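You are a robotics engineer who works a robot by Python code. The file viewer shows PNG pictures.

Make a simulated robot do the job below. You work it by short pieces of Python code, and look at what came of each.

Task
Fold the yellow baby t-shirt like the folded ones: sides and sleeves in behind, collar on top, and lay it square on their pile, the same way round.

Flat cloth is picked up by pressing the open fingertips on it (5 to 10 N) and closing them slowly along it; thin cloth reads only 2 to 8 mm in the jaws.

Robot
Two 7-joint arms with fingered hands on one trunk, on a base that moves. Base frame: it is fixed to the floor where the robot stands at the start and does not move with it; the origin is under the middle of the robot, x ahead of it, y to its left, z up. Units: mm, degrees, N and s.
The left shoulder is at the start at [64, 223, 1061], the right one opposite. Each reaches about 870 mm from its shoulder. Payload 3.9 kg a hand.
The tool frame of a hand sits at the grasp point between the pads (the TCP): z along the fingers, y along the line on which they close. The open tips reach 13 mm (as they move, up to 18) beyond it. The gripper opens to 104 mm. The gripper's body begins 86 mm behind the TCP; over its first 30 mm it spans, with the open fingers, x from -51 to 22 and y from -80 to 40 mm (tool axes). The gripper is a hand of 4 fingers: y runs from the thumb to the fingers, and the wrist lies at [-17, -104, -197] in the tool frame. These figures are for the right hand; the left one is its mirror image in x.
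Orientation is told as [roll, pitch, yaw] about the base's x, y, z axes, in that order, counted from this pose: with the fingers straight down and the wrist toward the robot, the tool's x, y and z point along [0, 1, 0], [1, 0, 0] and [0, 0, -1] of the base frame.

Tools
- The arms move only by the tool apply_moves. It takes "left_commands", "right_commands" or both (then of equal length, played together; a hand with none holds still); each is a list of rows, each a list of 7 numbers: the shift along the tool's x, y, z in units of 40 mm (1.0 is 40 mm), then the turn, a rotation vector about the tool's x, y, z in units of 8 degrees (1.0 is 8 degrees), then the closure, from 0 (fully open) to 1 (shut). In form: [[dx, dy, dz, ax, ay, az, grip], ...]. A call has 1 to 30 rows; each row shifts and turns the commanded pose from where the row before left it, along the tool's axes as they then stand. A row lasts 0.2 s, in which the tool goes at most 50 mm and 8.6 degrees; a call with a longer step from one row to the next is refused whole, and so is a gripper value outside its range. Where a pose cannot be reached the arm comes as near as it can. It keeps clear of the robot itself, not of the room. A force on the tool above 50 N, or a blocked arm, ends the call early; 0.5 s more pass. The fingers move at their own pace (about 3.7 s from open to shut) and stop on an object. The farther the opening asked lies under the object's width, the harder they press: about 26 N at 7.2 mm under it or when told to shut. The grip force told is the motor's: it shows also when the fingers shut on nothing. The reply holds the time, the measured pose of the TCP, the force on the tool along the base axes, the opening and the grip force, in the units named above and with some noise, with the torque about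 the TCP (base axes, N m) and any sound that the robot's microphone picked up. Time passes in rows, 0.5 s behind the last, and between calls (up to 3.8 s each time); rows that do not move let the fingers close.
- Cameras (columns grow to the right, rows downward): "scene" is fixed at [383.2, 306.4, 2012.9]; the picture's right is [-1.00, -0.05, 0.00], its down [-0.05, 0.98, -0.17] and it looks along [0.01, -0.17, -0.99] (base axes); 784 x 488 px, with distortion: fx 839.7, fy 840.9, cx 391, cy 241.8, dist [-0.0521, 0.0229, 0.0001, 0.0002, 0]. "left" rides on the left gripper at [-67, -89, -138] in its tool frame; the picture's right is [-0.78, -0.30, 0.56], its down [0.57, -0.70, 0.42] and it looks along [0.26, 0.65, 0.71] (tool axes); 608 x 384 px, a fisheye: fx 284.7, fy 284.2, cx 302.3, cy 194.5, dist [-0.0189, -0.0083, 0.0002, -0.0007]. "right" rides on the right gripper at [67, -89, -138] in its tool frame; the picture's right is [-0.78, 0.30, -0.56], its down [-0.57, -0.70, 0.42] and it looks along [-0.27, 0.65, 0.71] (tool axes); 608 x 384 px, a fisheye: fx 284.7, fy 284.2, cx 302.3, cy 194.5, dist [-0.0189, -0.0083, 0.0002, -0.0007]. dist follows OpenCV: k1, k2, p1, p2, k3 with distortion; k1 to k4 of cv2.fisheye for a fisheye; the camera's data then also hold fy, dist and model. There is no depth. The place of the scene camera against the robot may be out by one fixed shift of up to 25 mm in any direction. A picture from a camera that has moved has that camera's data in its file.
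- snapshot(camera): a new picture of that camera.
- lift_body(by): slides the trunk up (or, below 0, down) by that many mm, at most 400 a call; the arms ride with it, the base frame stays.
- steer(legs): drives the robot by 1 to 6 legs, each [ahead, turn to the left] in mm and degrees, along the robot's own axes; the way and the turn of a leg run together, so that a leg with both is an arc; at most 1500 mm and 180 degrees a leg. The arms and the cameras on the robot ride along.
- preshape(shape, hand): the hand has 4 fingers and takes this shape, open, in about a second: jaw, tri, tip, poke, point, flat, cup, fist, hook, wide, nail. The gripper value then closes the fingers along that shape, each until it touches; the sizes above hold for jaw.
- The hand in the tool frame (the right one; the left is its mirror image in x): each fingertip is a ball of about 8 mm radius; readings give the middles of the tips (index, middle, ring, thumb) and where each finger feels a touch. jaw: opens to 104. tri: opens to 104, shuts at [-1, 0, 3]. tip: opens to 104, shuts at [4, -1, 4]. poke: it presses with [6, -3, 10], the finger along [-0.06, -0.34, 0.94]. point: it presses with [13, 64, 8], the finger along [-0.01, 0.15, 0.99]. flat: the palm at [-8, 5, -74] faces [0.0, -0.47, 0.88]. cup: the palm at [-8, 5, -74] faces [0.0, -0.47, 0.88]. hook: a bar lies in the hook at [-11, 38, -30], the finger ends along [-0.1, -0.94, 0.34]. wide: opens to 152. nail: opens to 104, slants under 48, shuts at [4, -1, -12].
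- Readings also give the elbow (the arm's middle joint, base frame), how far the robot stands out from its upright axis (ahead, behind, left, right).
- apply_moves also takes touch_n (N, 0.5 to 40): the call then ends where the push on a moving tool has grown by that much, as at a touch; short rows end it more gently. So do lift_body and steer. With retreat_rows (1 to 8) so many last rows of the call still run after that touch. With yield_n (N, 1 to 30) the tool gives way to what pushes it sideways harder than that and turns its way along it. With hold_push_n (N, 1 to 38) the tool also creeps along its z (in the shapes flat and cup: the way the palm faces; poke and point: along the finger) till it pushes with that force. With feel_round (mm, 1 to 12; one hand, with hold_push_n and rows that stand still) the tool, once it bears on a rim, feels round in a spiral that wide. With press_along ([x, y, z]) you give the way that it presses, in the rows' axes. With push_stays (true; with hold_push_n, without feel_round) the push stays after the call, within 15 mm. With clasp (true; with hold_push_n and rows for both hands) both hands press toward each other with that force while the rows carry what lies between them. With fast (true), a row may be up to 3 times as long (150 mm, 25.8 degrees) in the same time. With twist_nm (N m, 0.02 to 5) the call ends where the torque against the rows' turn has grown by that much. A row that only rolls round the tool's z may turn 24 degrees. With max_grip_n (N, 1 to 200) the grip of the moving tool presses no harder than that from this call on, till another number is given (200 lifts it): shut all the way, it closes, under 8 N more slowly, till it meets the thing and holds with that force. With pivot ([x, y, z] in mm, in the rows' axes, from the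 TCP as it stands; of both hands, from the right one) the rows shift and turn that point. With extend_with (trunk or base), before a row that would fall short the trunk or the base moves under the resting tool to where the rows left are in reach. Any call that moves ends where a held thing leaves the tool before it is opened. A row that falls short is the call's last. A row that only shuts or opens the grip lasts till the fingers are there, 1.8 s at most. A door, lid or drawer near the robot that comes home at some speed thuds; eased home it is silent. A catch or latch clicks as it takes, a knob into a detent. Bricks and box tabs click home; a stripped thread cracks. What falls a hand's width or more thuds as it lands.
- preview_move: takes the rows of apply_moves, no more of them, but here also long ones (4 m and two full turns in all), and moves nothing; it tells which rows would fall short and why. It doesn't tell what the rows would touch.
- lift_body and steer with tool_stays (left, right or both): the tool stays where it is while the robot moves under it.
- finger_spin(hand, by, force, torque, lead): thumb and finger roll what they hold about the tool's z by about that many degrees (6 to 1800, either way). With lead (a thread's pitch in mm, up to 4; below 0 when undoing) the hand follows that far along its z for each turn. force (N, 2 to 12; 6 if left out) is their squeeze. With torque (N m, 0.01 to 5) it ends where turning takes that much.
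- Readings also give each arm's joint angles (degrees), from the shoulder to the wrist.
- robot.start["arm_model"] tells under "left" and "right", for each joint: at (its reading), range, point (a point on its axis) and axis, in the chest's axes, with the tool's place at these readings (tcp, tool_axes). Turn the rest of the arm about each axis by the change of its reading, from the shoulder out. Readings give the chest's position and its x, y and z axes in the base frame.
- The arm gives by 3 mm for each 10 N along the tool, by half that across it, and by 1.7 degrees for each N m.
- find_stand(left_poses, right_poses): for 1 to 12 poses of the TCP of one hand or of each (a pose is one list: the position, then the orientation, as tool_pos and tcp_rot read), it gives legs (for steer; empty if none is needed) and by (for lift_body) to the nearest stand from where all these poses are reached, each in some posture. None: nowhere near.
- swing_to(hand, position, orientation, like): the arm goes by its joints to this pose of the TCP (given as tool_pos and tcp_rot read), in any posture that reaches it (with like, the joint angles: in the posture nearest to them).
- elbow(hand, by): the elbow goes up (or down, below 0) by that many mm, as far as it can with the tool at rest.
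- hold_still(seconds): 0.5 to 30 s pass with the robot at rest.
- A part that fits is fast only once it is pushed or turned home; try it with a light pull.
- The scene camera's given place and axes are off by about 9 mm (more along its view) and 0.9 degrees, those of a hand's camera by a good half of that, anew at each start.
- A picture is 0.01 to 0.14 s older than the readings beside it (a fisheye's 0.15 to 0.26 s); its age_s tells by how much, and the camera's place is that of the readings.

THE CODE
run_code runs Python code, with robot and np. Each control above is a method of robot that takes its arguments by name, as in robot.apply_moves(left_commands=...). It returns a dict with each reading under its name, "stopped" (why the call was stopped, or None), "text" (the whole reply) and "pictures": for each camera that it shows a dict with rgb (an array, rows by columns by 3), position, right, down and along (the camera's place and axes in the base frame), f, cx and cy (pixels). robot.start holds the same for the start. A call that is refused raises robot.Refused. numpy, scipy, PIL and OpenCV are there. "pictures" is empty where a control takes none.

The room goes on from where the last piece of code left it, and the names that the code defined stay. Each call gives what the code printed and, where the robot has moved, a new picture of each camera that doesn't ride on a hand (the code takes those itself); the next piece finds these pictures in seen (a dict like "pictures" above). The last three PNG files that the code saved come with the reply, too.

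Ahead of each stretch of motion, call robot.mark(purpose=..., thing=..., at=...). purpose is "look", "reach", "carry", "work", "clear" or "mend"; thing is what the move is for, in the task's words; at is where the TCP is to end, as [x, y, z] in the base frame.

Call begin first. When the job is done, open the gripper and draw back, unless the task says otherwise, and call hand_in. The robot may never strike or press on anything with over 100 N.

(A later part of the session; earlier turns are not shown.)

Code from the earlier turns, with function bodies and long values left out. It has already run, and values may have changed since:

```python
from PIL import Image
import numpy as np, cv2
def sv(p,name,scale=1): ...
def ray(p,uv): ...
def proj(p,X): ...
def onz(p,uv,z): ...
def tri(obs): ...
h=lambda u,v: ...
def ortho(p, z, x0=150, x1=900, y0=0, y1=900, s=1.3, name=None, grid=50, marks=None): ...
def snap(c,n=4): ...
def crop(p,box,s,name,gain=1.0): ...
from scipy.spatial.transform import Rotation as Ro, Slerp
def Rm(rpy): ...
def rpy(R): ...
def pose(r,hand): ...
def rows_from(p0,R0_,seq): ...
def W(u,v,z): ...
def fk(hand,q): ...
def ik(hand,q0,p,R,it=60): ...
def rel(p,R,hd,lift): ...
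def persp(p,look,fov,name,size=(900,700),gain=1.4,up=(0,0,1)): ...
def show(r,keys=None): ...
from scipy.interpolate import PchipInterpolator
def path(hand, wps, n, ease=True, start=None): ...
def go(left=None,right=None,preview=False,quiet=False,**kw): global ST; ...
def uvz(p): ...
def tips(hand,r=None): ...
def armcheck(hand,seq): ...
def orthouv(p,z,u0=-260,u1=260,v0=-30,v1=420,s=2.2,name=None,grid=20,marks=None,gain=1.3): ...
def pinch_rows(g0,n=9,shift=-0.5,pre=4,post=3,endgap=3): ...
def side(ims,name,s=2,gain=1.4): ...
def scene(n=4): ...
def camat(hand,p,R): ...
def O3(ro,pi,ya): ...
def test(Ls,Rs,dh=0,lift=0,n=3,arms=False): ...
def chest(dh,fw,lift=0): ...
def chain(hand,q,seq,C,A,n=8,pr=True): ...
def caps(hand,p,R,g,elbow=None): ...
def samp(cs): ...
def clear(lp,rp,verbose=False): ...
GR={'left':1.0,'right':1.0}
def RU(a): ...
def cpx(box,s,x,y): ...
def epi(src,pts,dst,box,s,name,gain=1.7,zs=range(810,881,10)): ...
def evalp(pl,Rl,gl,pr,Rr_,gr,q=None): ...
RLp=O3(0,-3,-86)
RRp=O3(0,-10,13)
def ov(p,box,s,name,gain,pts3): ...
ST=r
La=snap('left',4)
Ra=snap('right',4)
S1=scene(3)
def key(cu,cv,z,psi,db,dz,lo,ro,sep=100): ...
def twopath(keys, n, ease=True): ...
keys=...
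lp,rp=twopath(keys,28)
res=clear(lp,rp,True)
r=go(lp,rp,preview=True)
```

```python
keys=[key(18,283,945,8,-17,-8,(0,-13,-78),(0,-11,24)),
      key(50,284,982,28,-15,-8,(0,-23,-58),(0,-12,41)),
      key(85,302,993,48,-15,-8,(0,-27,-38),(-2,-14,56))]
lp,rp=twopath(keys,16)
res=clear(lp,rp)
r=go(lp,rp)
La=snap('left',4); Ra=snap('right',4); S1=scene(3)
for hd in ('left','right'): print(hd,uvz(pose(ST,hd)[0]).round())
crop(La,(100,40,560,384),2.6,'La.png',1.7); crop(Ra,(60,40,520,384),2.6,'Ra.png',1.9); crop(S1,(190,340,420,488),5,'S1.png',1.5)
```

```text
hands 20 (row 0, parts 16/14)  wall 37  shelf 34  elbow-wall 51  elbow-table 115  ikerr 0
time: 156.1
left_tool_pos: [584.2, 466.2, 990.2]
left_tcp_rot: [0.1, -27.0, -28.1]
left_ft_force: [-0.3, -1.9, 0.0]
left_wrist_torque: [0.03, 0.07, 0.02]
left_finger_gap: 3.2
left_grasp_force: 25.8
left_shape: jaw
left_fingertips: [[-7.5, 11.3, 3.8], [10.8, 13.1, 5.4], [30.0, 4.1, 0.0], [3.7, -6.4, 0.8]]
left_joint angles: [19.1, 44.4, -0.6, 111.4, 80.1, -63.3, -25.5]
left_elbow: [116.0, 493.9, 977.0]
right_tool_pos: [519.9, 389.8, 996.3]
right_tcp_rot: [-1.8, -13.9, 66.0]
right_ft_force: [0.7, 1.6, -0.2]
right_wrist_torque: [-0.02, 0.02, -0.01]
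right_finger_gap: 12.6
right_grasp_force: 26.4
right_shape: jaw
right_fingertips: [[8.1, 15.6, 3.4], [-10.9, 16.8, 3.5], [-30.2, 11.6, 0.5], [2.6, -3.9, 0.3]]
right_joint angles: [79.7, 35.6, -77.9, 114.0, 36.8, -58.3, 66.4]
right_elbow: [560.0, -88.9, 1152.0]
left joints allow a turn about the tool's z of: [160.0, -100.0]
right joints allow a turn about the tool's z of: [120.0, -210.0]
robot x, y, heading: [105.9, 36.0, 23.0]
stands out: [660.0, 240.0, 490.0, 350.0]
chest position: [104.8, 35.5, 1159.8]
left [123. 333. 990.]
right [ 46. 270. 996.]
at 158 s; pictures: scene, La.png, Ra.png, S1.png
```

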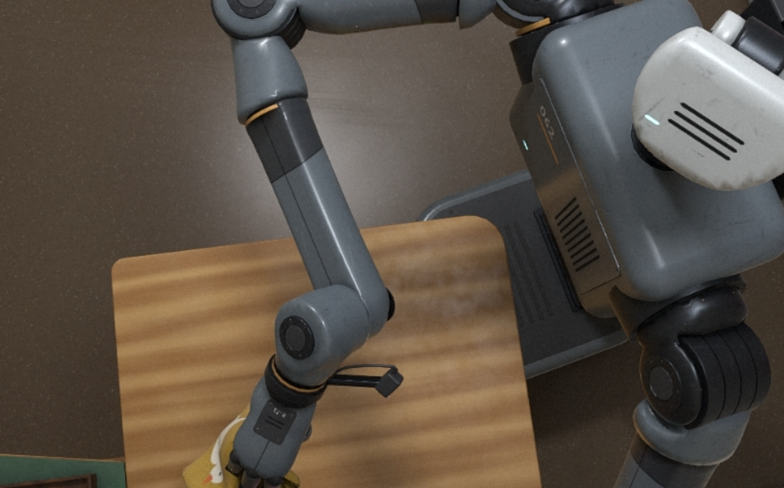

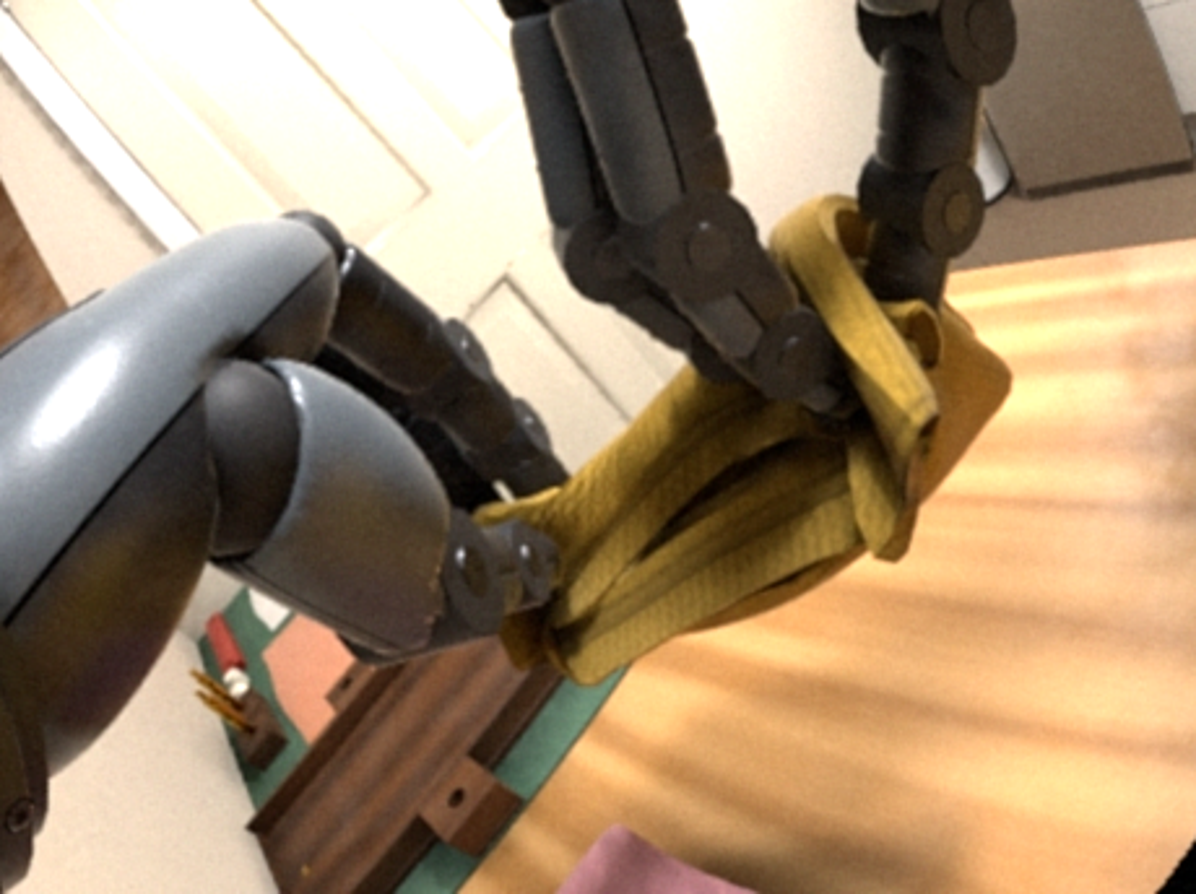

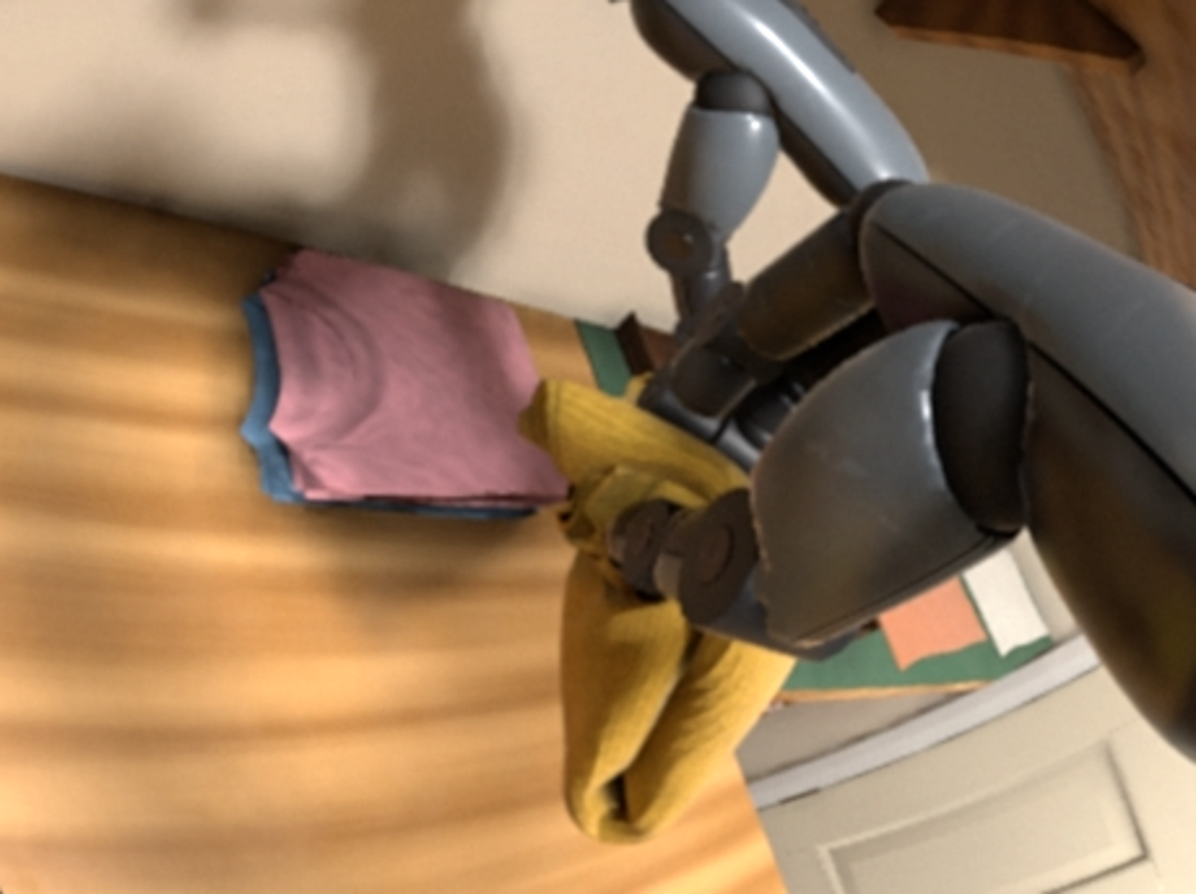

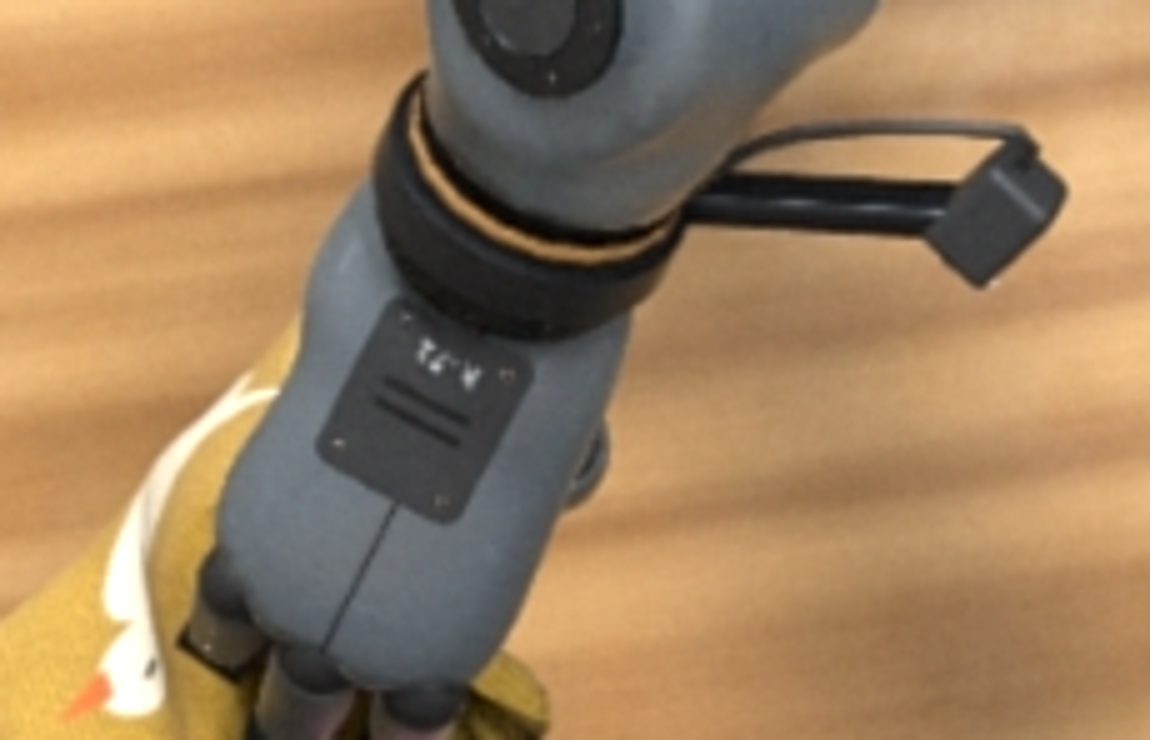

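```python
La=snap('left',5); Ra=snap('right',5); S1=scene(5)
bL=(100,40,560,384); bR=(60,40,520,384); bS=(160,370,330,488)
pts={'n':cpx(bR,2.6,620,840),'n2':cpx(bR,2.6,570,810),'mid':cpx(bR,2.6,567,600)}
epi(Ra,pts,S1,bS,7,'S1.png',1.5,zs=range(860,990,15))
epi(Ra,pts,La,(300,100,540,330),5,'La.png',1.7,zs=range(860,990,15))
orthouv(Ra,848,-40,240,340,560,4,'o2.png',gain=2.0)
for z in (880,900,920,940):
    print(z,'near',uvz(onz(Ra,pts['n'],z))[0].round(),'far',uvz(onz(S1,(183,468),z))[0].round())
```

```text
880 near [112. 199. 880.] far [191. 281. 880.]
900 near [ 95. 201. 900.] far [186. 279. 900.]
920 near [ 78. 202. 920.] far [181. 278. 920.]
940 near [ 61. 203. 940.] far [176. 277. 940.]
at 164 s; pictures: S1.png, La.png, o2.png
```

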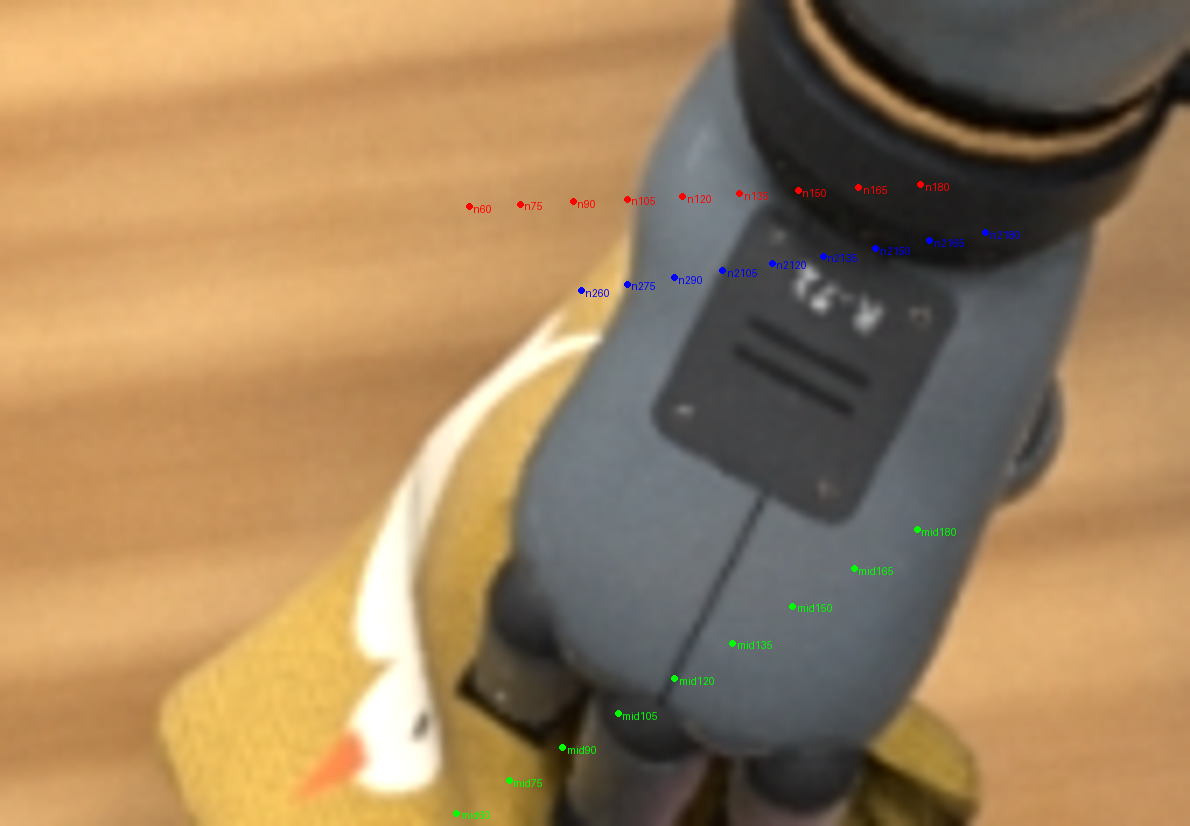

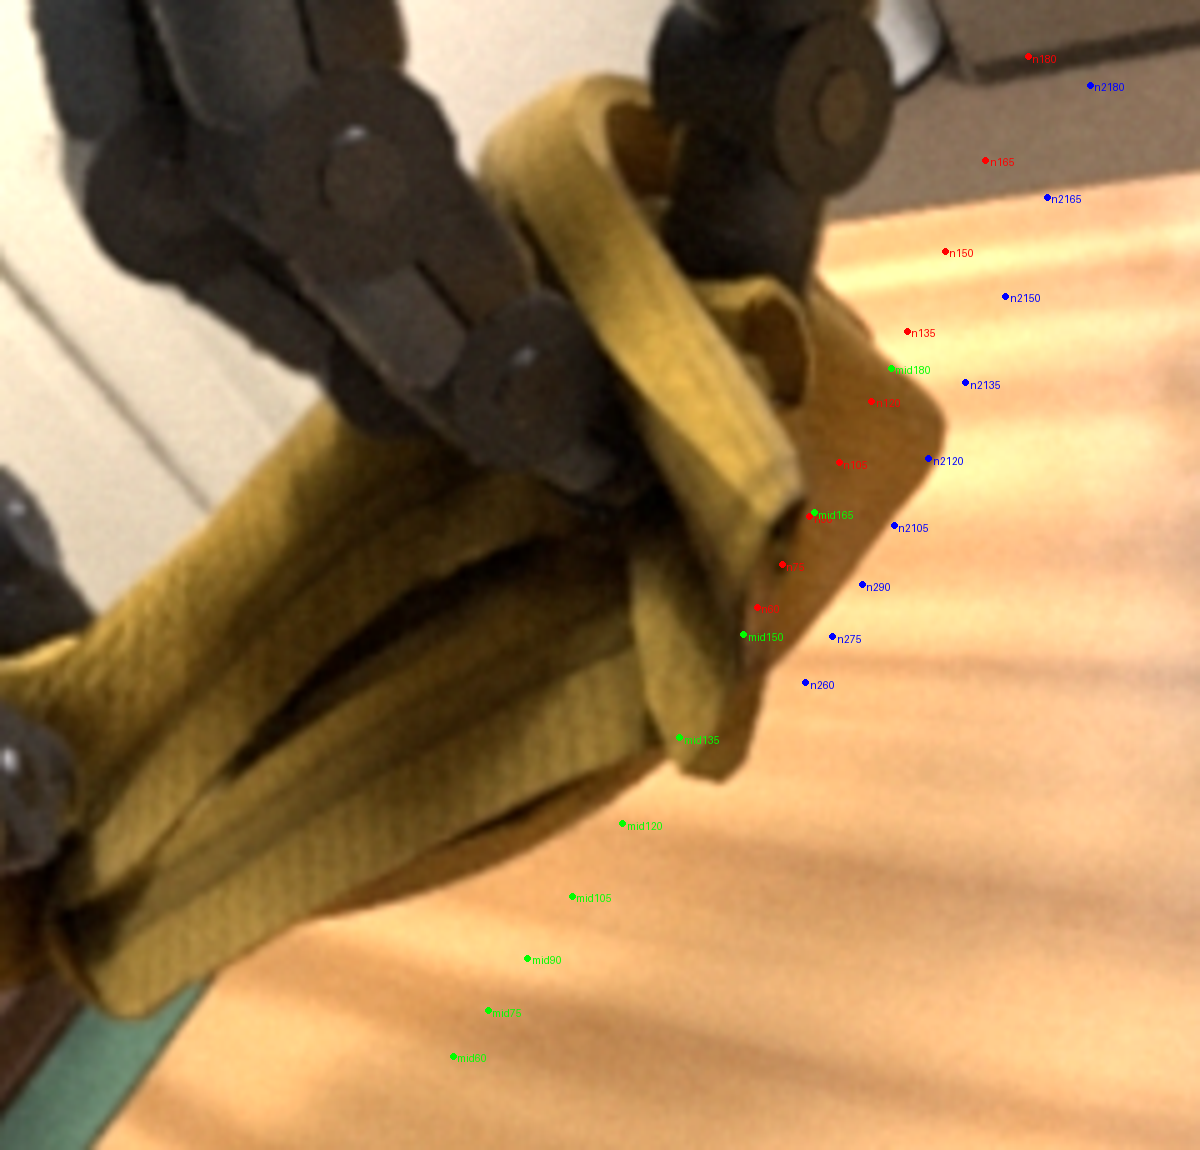

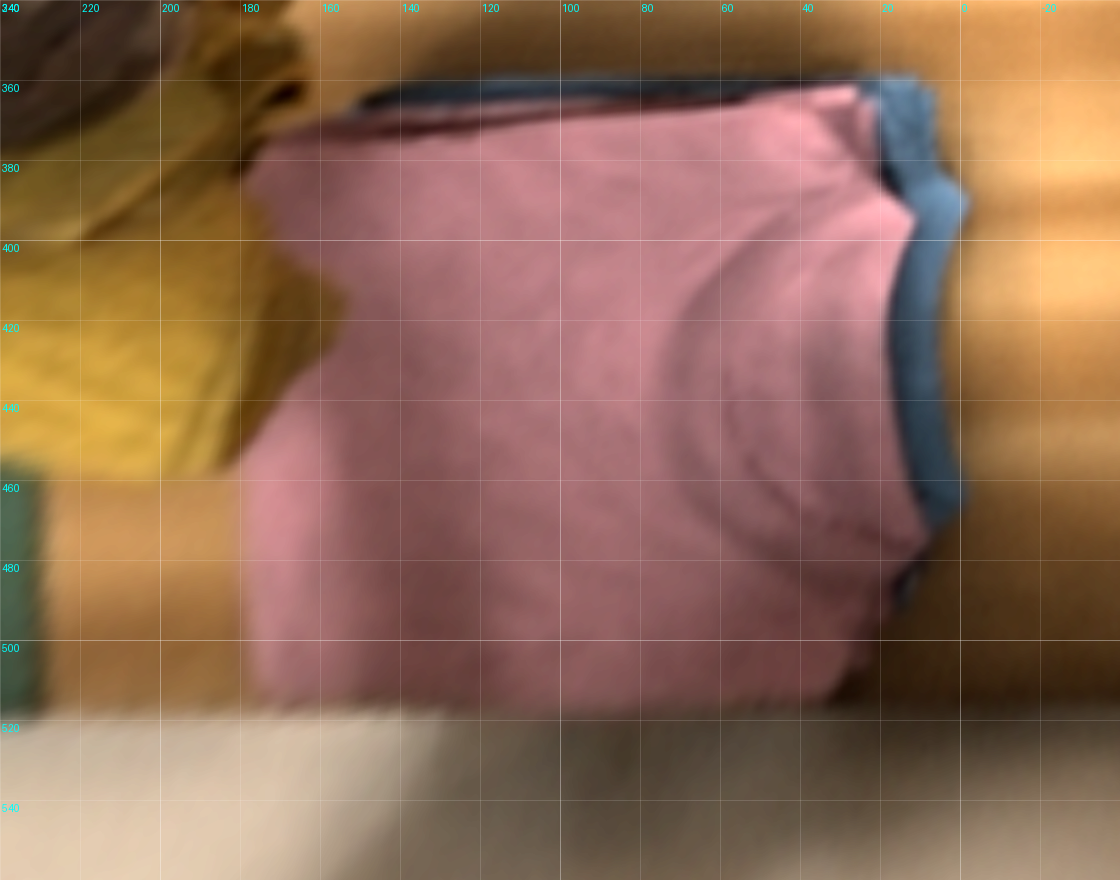

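```python
cf=uvz(onz(S1,(261.7,402.5),830))[0]; cn=uvz(onz(S1,(362.5,384.2),830))[0]
ax=(cf-cn)[:2]; wd=np.linalg.norm(ax); ax/=wd; bx=np.array([-ax[1],ax[0]]); cc=(cf+cn)[:2]/2
print(cf.round(),cn.round(),wd,np.degrees(np.arctan2(ax[1],ax[0])))
for nm,p in (('left',(55,306)),('right',(-45,320))):
    d=np.array(p)-cc; a_,b_=d@ax,d@bx
    A_=np.array([np.cos(np.radians(93)),np.sin(np.radians(93))]); B_=np.array([-A_[1],A_[0]])
    print(nm,round(a_),round(b_),'final',(np.array([178,446])+a_*A_+b_*B_).round())
keys=[key(104,362,992,66,0,-6,(0,-27,-18),(-2,-14,72),sep=97),
      key(116,420,980,89,0,-6,(0,-25,2),(-2,-14,86),sep=97),
      key(113,442,956,96,0,-6,(0,-20,6),(0,-12,92),sep=97)]
lp,rp=twopath(keys,15)
res=clear(lp,rp,True); print(np.round([np.linalg.norm(a[0]-b[0]) for a,b in zip(lp,rp)]))
r=go(lp,rp,preview=True)
print(evalp(*lp[-1],*rp[-1]))
```

```text
[ 86. 209. 830.] [-56. 201. 830.] 142.13263491664992 3.0004981669810986
left 45 99 final [ 77. 486.]
right -54 118 final [ 63. 386.]
[[ 28.   1.   5.  35.  38.  52. 115.   0.]
 [ 27.   1.   5.  33.  38.  52. 114.   0.]
 [ 27.   1.   5.  30.  38.  51. 113.   0.]
 [ 28.   1.   5.  28.  38.  51. 112.   0.]
 [ 28.   1.   5.  26.  38.  51. 111.   0.]
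 [ 28.   1.   5.  25.  39.  51. 109.   0.]
 [ 29.   1.   5.  25.  39.  52. 107.   0.]
 [ 30.   1.   5.  25.  39.  54. 105.   0.]
 [ 31.   1.   3.  26.  40.  56. 102.   0.]
 [ 31.   1.   3.  28.  42.  59.  99.   0.]
 [ 31.   1.   3.  30.  44.  63.  95.   0.]
 [ 31.   1.   3.  26.  44.  62.  96.   0.]
 [ 31.   1.   3.  23.  46.  61.  97.   0.]
 [ 30.   1.   3.  20.  49.  61.  97.   0.]
 [ 30.   1.   3.  17.  51.  61.  96.   0.]]
hands 27 (row 2, parts 1/5)  wall 17  shelf 38  elbow-wall 51  elbow-table 95  ikerr 0
[99. 99. 98. 98. 97. 97. 97. 97. 97. 97. 97. 97. 97. 97. 97.]
every row is in reach
left_commands max step 15.211981175511013 4.50520425456077
right_commands max step 15.105418612995784 3.3253380176553344
hh 30(1/3) wall 17(11) shelf 51(13) elbL [-378.  443.  964.] err 0/0 qL [  9.  45.   1. 112.  38. -59.  13.] qR [ 89.   5. -70.  50. 104. -44. -27.]
at 167 s; pictures: scene
```

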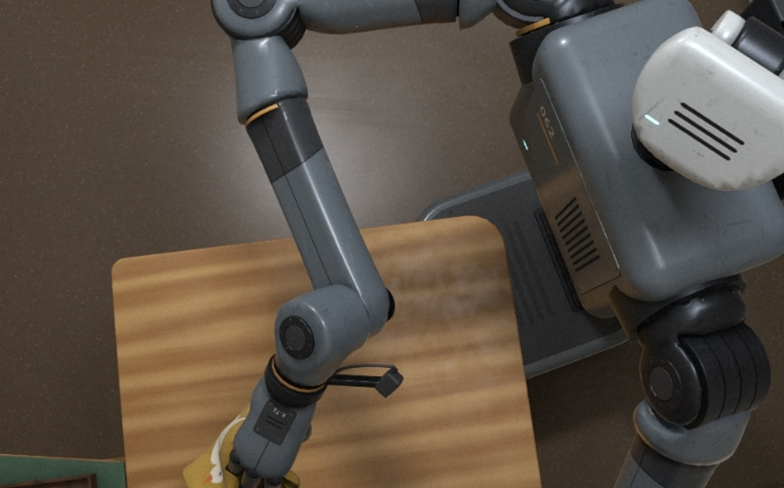

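```python
keys=[key(104,362,992,66,0,-6,(0,-27,-18),(-2,-14,72),sep=97),
      key(116,419,980,89,0,-6,(0,-25,2),(-2,-14,86),sep=97),
      key(113,441,956,96,0,-6,(0,-20,6),(0,-12,92),sep=97)]
lp,rp=twopath(keys,15)
r=go(lp,rp)
La=snap('left',4); Ra=snap('right',4)
for hd in ('left','right'): print(hd,uvz(pose(ST,hd)[0]).round())
bL=(100,40,560,384); bR=(60,40,520,384)
crop(La,bL,2.6,'La.png',1.7); crop(Ra,bR,2.6,'Ra.png',1.9)
```

```text
time: 170.2
left_tool_pos: [541.0, 617.4, 952.7]
left_tcp_rot: [-0.2, -20.4, 16.8]
left_ft_force: [2.1, -2.8, 0.1]
left_wrist_torque: [0.04, 0.03, 0.05]
left_finger_gap: 3.2
left_grasp_force: 26.0
left_shape: jaw
left_fingertips: [[-7.5, 11.3, 3.8], [10.8, 13.1, 5.4], [30.0, 4.1, 0.0], [4.0, -7.1, 1.6]]
left_joint angles: [9.5, 42.5, 2.1, 112.4, 36.5, -60.0, 12.2]
left_elbow: [75.9, 476.2, 957.2]
right_tool_pos: [566.0, 524.5, 959.4]
right_tcp_rot: [-0.3, -12.3, 102.7]
right_ft_force: [-1.9, 2.3, -0.4]
right_wrist_torque: [0.01, 0.02, 0.03]
right_finger_gap: 12.2
right_grasp_force: 26.3
right_shape: jaw
right_fingertips: [[7.6, 14.9, 3.1], [-10.4, 16.8, 4.3], [-30.2, 11.6, 0.5], [2.6, -3.9, 0.3]]
right_joint angles: [87.2, 5.3, -68.3, 51.8, 100.8, -44.0, -25.7]
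right_elbow: [496.1, 54.9, 1151.0]
left joints allow a turn about the tool's z of: [190.0, -100.0]
right joints allow a turn about the tool's z of: [10.0, -10.0]
robot x, y, heading: [105.9, 36.0, 23.0]
stands out: [670.0, 240.0, 490.0, 290.0]
chest position: [104.4, 36.3, 1160.6]
left [108. 490. 953.]
right [116. 394. 959.]
at 171 s; pictures: scene, La.png, Ra.png
```

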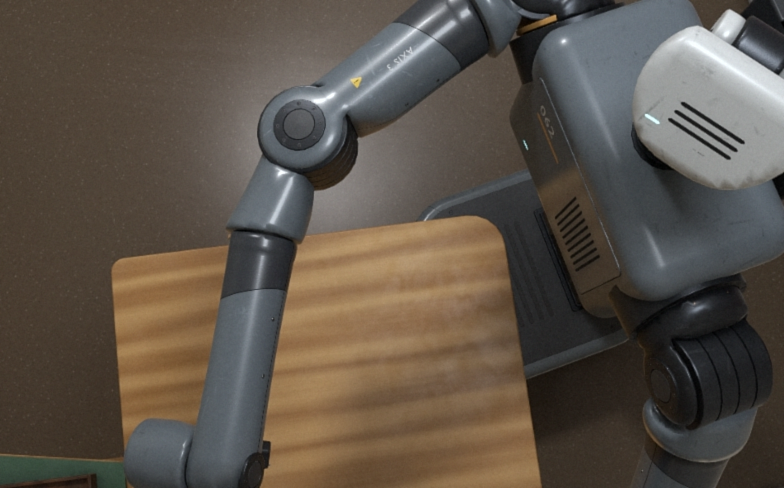

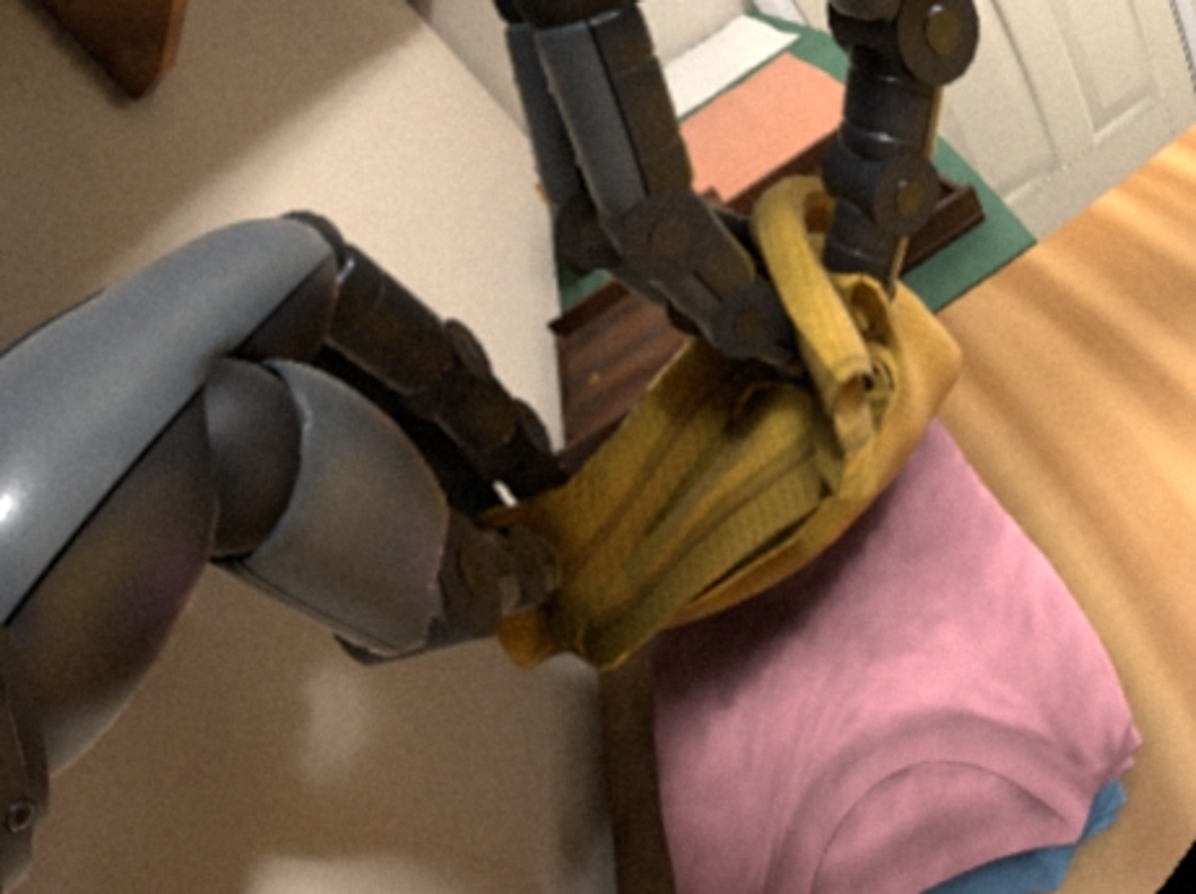

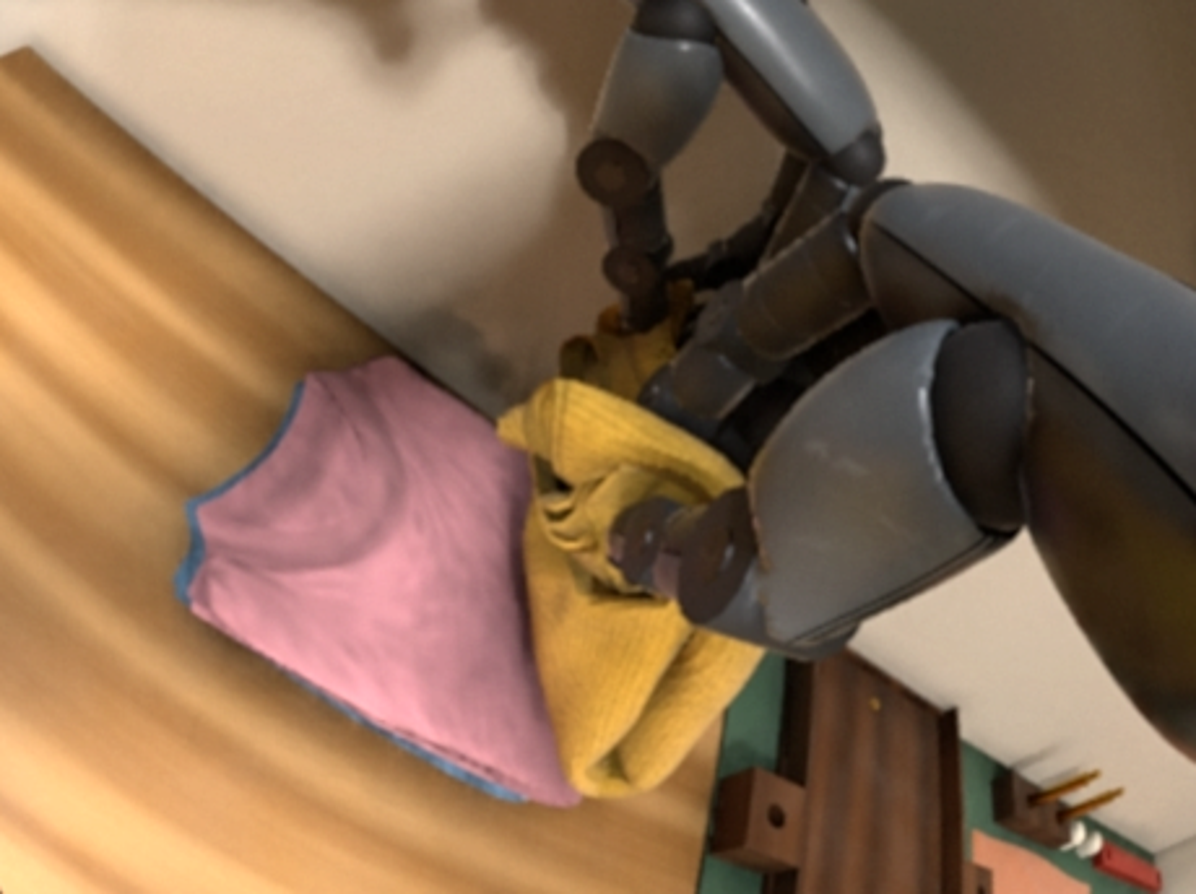

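```python
for nm,a,b in (('crest near corner',(958,352),(592,793)),('pink far-right',(935,420),(578,802)),('pink near-right',(1140,738),(192,606)),('pink tip R',(1082,838),(197,510)),('L shoulder',(520,665),(605,318)),('L collar tip',(605,668),(565,350)),('R shoulder',(860,385),(558,383))):
    X,e=tri([(La,cpx(bL,2.6,*a)),(Ra,cpx(bR,2.6,*b))]); print(nm,uvz(X).round(),e)
for q in ((598,680),(610,860)): print('wall',uvz(onz(La,cpx(bL,2.6,*q),801)).round())
for q in ((655,680),(672,880)): print('pink left edge',uvz(onz(La,cpx(bL,2.6,*q),845)).round())
orthouv(La,848,-40,240,340,560,4,'o1.png',gain=1.8)
orthouv(Ra,848,-40,240,340,560,4,'o2.png',gain=1.8)
```

```text
crest near corner [165. 366. 883.] [1.2, 1.2]
pink far-right [185. 380. 841.] [1.2, 1.2]
pink near-right [ 35. 370. 838.] [3.4, 3.4]
pink tip R [ 17. 396. 847.] [2.5, 2.5]
L shoulder [ 91. 504. 934.] [1.7, 1.7]
L collar tip [ 85. 485. 926.] [1.2, 1.2]
R shoulder [ 76. 405. 973.] [2.2, 2.2]
wall [[179. 564. 801.]]
wall [[ 87. 564. 801.]]
pink left edge [[134. 512. 845.]]
pink left edge [[ 56. 515. 845.]]
at 171 s; pictures: o1.png, o2.png
```

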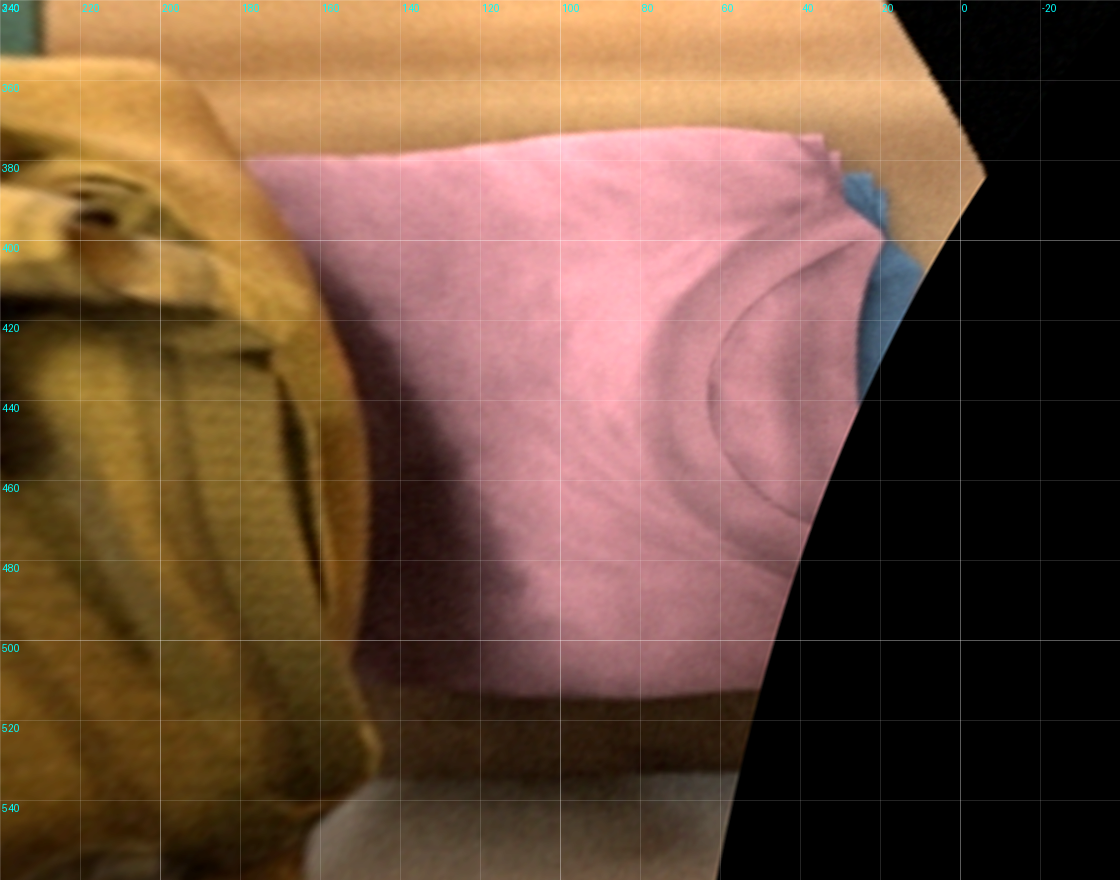

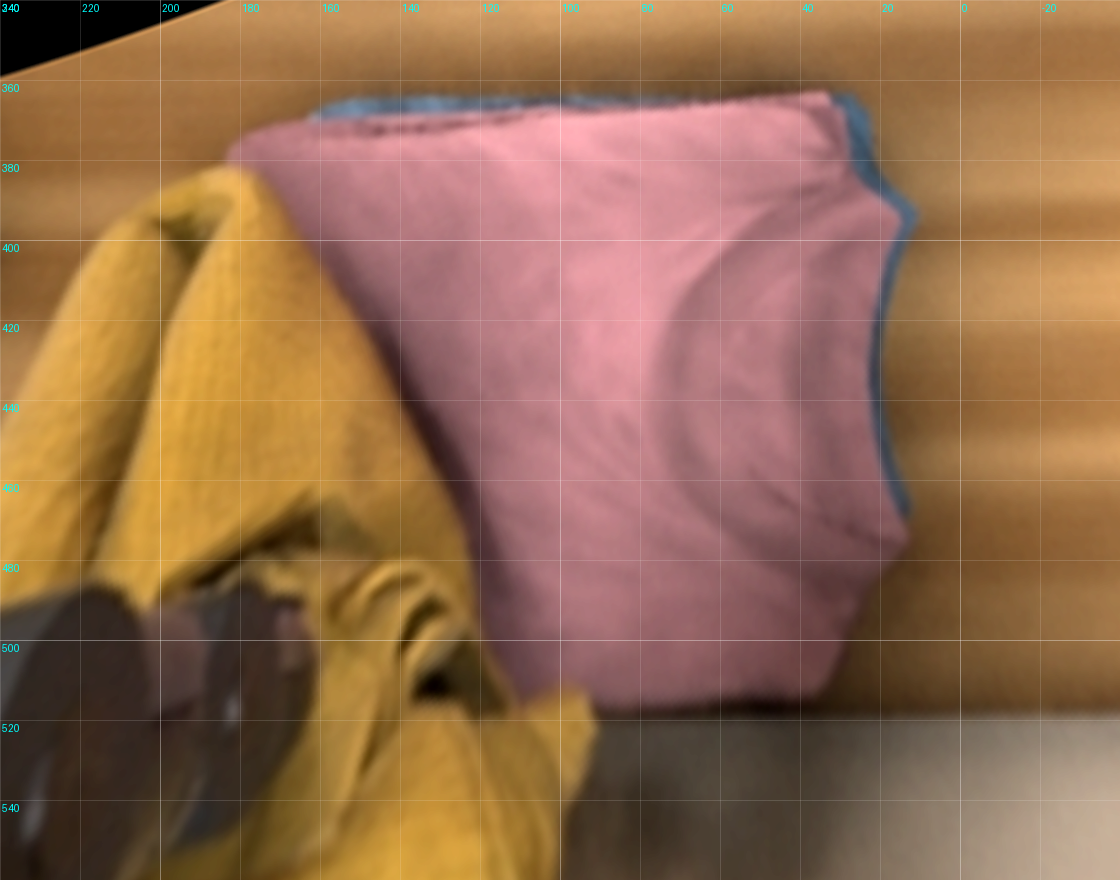

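```python
La=snap('left',8); Ra=snap('right',8)
print(uvz(La['position']),uvz(Ra['position']))
b1=(270,110,490,330); b2=(220,130,400,360)
def gam(p,box,s,name,g=0.6,gain=1.6):
    a=np.clip(((p['rgb']/255.)*gain),0,1)**g*255
    im=Image.fromarray(a.astype(np.uint8)).crop(box); im=im.resize((int(im.width*s),int(im.height*s)),Image.LANCZOS); im.save(name)
gam(La,b1,5.5,'La.png',0.8,1.9); gam(Ra,b2,5.5,'Ra.png',0.9,1.9)
```

```text
[ -15.3  407.9 1050.2] [  53.4  274.5 1074.8]
at 171 s; pictures: La.png, Ra.png
```

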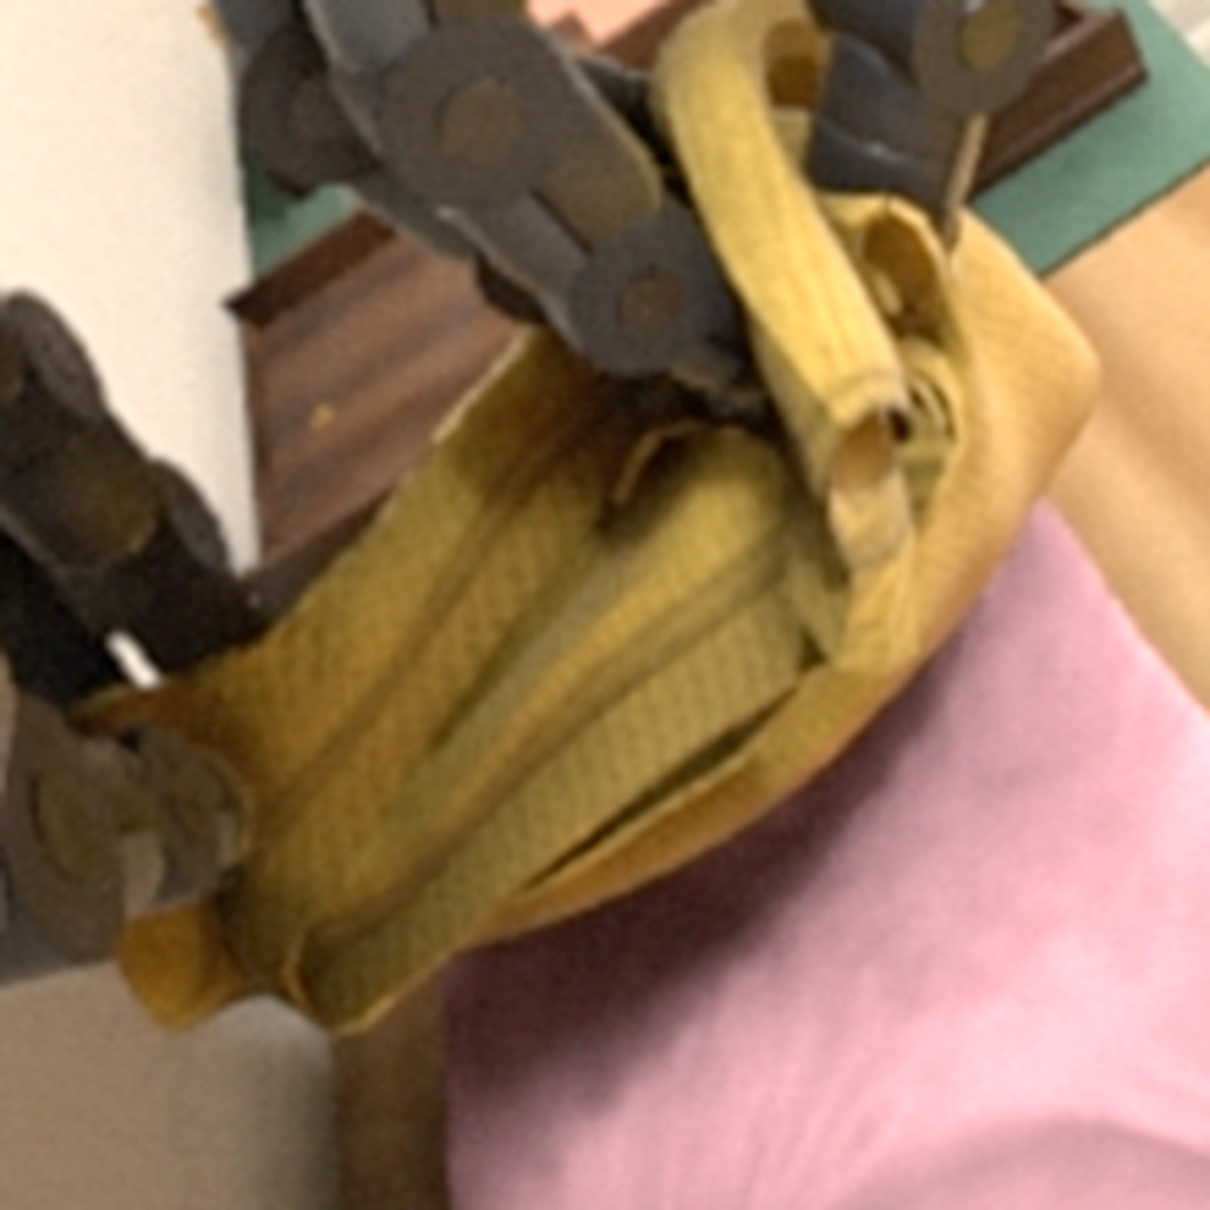

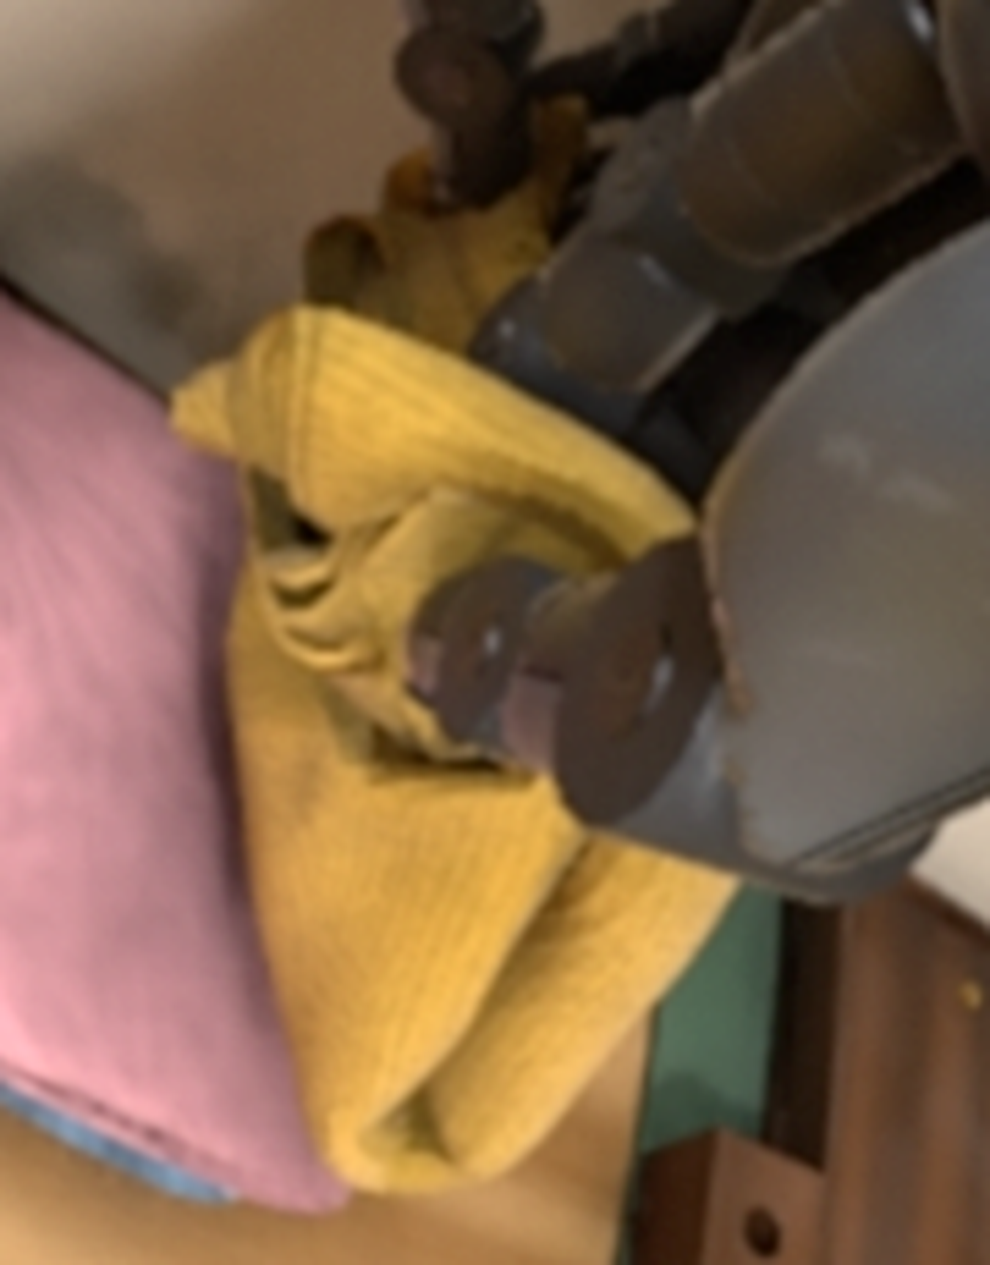

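```python
keys=[key(127,443,950,95,0,2,(0,-17,6),(0,-12,92),sep=95),
      key(115,442,932,92,0,1,(0,-13,6),(0,-12,93),sep=95),
      key(93,440,909,88,0,0,(0,-7,6),(0,-12,95),sep=96),
      key(74,438,889,84,0,1,(0,-2,6),(0,-11,97),sep=97)]
lp,rp=twopath(keys,14)
res=clear(lp,rp); print(res[:,3].round())
r=go(lp,rp,preview=True)
if 'every row' in r['text'] and res[:,3].min()>8 and res[:,0].min()>10:
    r=go(lp,rp)
La=snap('left',4); Ra=snap('right',4)
for hd in ('left','right'): print(hd,uvz(pose(ST,hd)[0]).round())
crop(La,bL,2.6,'La.png',1.7); crop(Ra,bR,2.6,'Ra.png',1.9)
```

```text
hands 27 (row 6, parts 1/5)  wall 16  shelf 44  elbow-wall 52  elbow-table 97  ikerr 0
[17. 17. 16. 16. 16. 17. 17. 17. 17. 17. 17. 17. 17. 17.]
every row is in reach
left_commands max step 9.46281249396918 1.6918024469997375
right_commands max step 9.945400907947647 0.6031220907066559
time: 173.8
left_tool_pos: [512.9, 607.5, 889.8]
left_tcp_rot: [0.3, -1.9, 16.3]
left_ft_force: [0.6, -1.8, -0.1]
left_wrist_torque: [0.07, 0.0, 0.04]
left_finger_gap: 3.2
left_grasp_force: 25.7
left_shape: jaw
left_fingertips: [[-8.3, 8.9, 3.0], [10.8, 13.1, 5.4], [30.0, 4.1, 0.0], [4.4, -6.9, 2.0]]
left_joint angles: [12.8, 45.9, -3.6, 107.2, 41.5, -73.2, 12.6]
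left_elbow: [86.0, 490.0, 970.1]
right_tool_pos: [521.7, 510.5, 888.6]
right_tcp_rot: [-0.1, -10.9, 107.5]
right_ft_force: [-0.4, 1.3, 0.0]
right_wrist_torque: [0.02, 0.03, -0.03]
right_finger_gap: 12.2
right_grasp_force: 25.9
right_shape: jaw
right_fingertips: [[7.6, 14.9, 3.1], [-11.2, 15.1, 4.2], [-29.9, 11.0, 0.8], [2.2, -5.5, -0.4]]
right_joint angles: [81.6, 5.8, -74.2, 59.4, 99.0, -39.3, -25.9]
right_elbow: [499.0, 44.2, 1120.0]
left joints allow a turn about the tool's z of: [180.0, -70.0]
right joints allow a turn about the tool's z of: [0.0, -20.0]
robot x, y, heading: [105.9, 36.0, 23.0]
stands out: [650.0, 240.0, 500.0, 290.0]
chest position: [104.8, 35.7, 1159.4]
left [ 79. 485. 890.]
right [ 70. 388. 889.]
at 174 s; pictures: scene, La.png, Ra.png
```

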